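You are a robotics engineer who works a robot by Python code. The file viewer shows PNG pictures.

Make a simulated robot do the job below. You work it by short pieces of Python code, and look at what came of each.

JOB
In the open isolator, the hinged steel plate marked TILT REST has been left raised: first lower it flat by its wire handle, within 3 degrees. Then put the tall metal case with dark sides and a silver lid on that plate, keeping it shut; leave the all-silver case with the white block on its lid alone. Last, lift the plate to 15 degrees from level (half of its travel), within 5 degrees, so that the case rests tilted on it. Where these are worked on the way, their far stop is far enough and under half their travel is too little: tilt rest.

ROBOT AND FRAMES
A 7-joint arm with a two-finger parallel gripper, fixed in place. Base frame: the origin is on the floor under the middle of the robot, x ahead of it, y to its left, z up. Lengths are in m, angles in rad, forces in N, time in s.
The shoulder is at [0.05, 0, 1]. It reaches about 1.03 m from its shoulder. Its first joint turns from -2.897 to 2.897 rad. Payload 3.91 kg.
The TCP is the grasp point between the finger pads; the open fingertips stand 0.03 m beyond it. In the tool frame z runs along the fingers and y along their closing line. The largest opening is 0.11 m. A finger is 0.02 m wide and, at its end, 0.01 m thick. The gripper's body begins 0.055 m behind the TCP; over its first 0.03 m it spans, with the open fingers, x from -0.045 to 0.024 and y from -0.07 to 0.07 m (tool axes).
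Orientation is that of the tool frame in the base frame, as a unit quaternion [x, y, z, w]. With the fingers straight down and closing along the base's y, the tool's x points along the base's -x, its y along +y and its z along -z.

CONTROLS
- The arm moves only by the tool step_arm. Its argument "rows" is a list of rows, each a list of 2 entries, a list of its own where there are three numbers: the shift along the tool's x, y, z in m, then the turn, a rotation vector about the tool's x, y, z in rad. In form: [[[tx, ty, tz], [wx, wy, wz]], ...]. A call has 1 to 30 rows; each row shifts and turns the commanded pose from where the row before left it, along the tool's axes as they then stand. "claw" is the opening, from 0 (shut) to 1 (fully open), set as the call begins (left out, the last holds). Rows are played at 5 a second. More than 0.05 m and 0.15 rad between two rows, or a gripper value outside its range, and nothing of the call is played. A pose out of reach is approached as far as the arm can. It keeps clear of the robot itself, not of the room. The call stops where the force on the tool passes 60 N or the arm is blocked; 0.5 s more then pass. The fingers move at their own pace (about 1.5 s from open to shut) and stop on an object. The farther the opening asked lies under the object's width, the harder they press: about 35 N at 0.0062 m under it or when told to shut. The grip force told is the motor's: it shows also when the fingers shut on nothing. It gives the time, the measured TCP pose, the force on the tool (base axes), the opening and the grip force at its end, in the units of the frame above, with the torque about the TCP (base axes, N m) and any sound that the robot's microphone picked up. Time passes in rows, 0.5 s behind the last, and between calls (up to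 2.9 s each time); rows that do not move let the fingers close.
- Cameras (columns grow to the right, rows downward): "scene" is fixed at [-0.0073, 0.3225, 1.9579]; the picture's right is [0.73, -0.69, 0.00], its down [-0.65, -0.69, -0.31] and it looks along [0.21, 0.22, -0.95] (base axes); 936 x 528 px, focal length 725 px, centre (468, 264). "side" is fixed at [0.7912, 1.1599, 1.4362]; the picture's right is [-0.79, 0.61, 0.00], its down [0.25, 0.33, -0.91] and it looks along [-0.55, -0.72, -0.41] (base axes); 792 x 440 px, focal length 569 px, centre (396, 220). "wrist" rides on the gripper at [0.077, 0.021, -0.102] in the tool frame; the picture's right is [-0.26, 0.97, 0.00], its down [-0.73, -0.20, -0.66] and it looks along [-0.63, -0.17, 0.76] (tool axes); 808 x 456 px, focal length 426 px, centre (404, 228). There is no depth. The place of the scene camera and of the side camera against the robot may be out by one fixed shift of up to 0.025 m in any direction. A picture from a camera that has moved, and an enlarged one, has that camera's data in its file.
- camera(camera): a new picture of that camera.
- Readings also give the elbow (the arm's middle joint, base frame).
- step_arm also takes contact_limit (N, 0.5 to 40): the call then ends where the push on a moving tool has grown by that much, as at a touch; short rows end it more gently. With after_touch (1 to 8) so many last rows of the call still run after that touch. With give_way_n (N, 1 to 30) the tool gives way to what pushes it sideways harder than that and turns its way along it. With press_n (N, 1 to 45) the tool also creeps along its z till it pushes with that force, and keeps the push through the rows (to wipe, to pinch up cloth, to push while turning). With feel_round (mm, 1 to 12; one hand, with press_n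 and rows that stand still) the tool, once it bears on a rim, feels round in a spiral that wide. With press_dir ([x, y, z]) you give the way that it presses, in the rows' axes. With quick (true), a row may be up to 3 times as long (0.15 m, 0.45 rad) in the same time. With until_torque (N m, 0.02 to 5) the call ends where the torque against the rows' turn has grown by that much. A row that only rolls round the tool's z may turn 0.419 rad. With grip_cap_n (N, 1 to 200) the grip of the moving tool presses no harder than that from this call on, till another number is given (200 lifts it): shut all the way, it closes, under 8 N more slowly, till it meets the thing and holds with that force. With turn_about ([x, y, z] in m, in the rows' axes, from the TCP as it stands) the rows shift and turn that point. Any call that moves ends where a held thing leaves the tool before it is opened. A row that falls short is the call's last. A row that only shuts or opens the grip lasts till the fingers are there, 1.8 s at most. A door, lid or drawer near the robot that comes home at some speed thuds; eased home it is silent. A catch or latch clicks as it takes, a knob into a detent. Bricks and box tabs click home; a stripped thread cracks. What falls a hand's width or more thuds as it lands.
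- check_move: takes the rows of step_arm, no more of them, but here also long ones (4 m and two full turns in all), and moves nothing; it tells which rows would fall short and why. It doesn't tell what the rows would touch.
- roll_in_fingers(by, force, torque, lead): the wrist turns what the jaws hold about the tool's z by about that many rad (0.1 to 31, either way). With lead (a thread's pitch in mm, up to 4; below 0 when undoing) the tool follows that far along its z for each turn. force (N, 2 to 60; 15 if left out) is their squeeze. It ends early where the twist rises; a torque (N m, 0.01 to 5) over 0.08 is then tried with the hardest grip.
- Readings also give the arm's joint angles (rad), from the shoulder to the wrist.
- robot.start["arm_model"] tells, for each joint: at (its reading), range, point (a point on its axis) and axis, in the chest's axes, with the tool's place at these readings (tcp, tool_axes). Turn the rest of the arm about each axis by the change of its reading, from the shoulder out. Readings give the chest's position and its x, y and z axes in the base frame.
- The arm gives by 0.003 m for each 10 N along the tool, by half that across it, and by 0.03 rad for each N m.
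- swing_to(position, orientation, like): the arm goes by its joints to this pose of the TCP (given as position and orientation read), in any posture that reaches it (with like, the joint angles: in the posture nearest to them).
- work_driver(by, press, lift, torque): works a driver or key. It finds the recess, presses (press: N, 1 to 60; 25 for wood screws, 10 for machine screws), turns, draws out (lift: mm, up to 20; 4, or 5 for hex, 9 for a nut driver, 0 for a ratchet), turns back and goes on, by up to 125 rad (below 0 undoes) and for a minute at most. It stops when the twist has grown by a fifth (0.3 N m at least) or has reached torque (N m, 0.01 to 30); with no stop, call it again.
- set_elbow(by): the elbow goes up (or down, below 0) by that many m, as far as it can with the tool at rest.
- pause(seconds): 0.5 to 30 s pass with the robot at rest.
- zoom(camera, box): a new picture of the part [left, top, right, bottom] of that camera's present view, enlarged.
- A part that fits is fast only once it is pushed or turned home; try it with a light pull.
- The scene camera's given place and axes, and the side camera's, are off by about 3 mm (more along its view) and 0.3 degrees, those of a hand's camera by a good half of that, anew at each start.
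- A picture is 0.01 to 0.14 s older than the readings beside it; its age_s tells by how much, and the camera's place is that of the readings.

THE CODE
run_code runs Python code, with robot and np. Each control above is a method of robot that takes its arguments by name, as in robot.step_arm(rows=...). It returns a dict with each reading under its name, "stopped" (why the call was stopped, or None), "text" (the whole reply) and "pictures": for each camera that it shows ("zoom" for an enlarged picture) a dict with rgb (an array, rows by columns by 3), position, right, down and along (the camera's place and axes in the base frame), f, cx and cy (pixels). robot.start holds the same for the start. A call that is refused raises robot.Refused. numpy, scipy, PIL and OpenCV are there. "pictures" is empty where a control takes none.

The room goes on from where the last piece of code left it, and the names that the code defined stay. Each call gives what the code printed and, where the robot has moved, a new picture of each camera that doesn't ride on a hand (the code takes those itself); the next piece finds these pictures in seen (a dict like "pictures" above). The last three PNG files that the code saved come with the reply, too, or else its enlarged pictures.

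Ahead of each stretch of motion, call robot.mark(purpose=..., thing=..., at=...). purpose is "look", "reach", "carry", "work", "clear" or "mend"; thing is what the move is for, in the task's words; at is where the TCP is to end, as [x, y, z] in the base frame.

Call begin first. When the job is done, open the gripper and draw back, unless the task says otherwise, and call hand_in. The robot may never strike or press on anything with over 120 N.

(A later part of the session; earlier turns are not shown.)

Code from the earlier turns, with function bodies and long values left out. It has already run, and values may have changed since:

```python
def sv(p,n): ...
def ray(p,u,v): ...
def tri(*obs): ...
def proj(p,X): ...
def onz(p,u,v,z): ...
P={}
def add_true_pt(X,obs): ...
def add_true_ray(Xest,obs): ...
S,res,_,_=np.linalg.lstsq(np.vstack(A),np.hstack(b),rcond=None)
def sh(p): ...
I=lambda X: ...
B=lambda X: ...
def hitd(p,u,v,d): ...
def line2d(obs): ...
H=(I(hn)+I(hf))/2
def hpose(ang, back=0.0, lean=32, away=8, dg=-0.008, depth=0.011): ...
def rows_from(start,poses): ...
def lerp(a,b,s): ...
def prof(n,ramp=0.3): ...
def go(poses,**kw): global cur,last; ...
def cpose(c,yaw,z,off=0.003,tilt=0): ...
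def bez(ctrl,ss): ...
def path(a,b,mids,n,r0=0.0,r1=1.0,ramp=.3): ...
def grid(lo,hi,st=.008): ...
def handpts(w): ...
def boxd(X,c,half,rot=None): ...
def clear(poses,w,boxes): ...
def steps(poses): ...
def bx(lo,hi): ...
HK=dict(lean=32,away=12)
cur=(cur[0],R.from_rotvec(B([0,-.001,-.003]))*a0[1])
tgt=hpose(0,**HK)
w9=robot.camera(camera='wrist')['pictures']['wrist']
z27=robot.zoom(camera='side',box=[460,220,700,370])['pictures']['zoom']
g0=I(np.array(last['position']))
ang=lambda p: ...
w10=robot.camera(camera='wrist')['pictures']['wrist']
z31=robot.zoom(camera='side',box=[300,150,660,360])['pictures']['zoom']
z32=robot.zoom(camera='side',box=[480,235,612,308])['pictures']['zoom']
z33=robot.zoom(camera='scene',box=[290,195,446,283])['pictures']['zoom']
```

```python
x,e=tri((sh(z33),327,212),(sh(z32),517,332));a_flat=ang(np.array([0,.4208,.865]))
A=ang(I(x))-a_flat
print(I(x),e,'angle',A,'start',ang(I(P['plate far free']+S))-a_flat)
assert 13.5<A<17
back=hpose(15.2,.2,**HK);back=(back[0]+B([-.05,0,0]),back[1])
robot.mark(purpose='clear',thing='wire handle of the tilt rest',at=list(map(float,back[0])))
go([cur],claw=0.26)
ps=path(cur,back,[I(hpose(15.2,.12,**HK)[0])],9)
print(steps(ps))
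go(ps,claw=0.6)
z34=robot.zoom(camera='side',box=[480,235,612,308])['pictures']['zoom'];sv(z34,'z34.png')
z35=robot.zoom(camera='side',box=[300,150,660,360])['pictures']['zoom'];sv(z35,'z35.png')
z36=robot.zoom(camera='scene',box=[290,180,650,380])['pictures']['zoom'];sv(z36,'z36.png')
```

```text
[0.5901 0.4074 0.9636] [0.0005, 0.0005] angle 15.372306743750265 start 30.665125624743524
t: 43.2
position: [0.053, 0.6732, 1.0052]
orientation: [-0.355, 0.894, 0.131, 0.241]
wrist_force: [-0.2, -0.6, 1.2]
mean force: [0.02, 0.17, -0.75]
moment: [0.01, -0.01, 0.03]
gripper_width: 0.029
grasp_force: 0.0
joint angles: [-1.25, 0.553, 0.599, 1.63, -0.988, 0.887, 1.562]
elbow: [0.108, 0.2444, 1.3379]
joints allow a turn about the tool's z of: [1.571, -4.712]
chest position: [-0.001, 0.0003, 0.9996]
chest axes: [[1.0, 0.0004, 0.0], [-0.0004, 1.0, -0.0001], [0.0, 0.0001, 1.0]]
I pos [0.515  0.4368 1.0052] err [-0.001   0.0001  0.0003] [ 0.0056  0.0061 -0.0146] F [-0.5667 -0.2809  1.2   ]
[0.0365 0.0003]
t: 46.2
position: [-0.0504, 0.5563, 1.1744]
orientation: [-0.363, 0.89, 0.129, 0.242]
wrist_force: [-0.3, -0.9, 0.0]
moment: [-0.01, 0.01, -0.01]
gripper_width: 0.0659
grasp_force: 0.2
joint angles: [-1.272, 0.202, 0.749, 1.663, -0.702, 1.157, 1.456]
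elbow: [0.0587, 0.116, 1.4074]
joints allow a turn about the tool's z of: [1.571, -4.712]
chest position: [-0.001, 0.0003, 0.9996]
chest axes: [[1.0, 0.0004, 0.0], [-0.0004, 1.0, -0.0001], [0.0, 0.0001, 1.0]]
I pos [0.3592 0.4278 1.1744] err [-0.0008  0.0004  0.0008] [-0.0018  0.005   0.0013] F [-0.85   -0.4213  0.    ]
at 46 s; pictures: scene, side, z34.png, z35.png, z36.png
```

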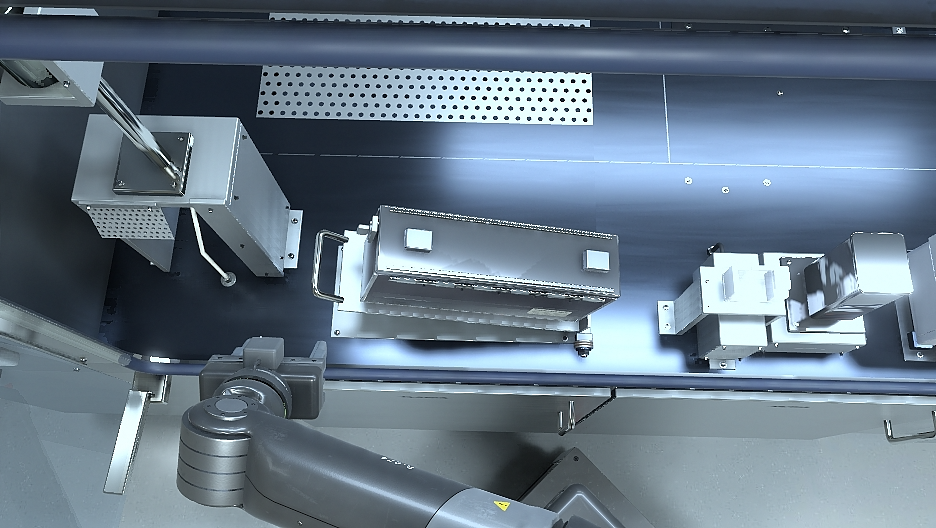

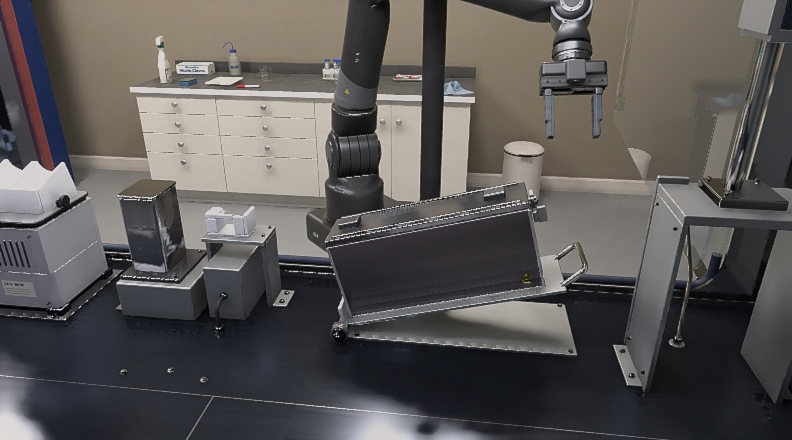

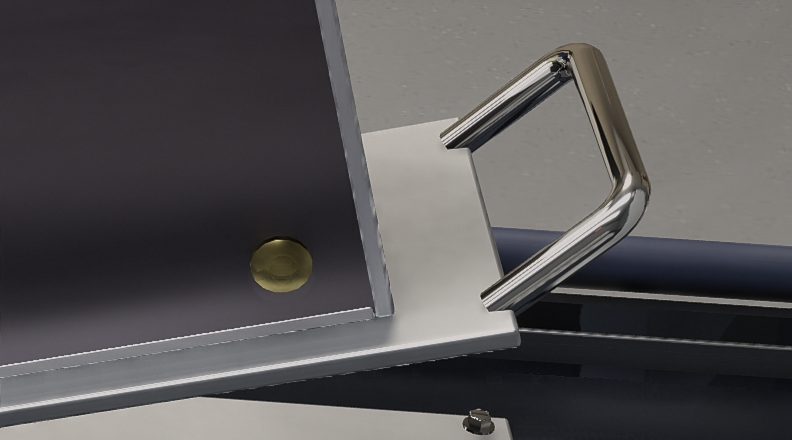

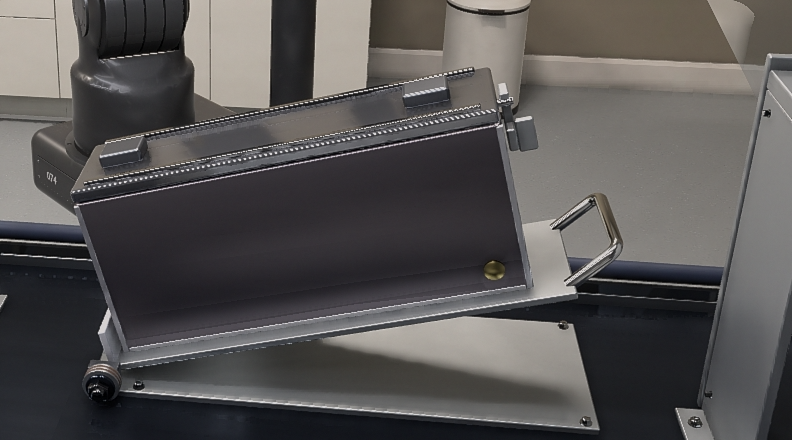

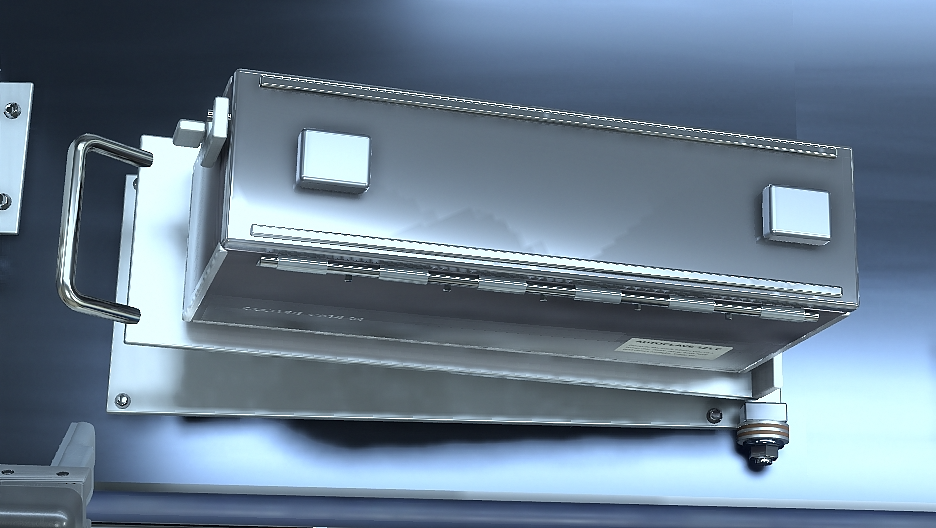

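Request:
hand_in()

```text
Handed in.
```

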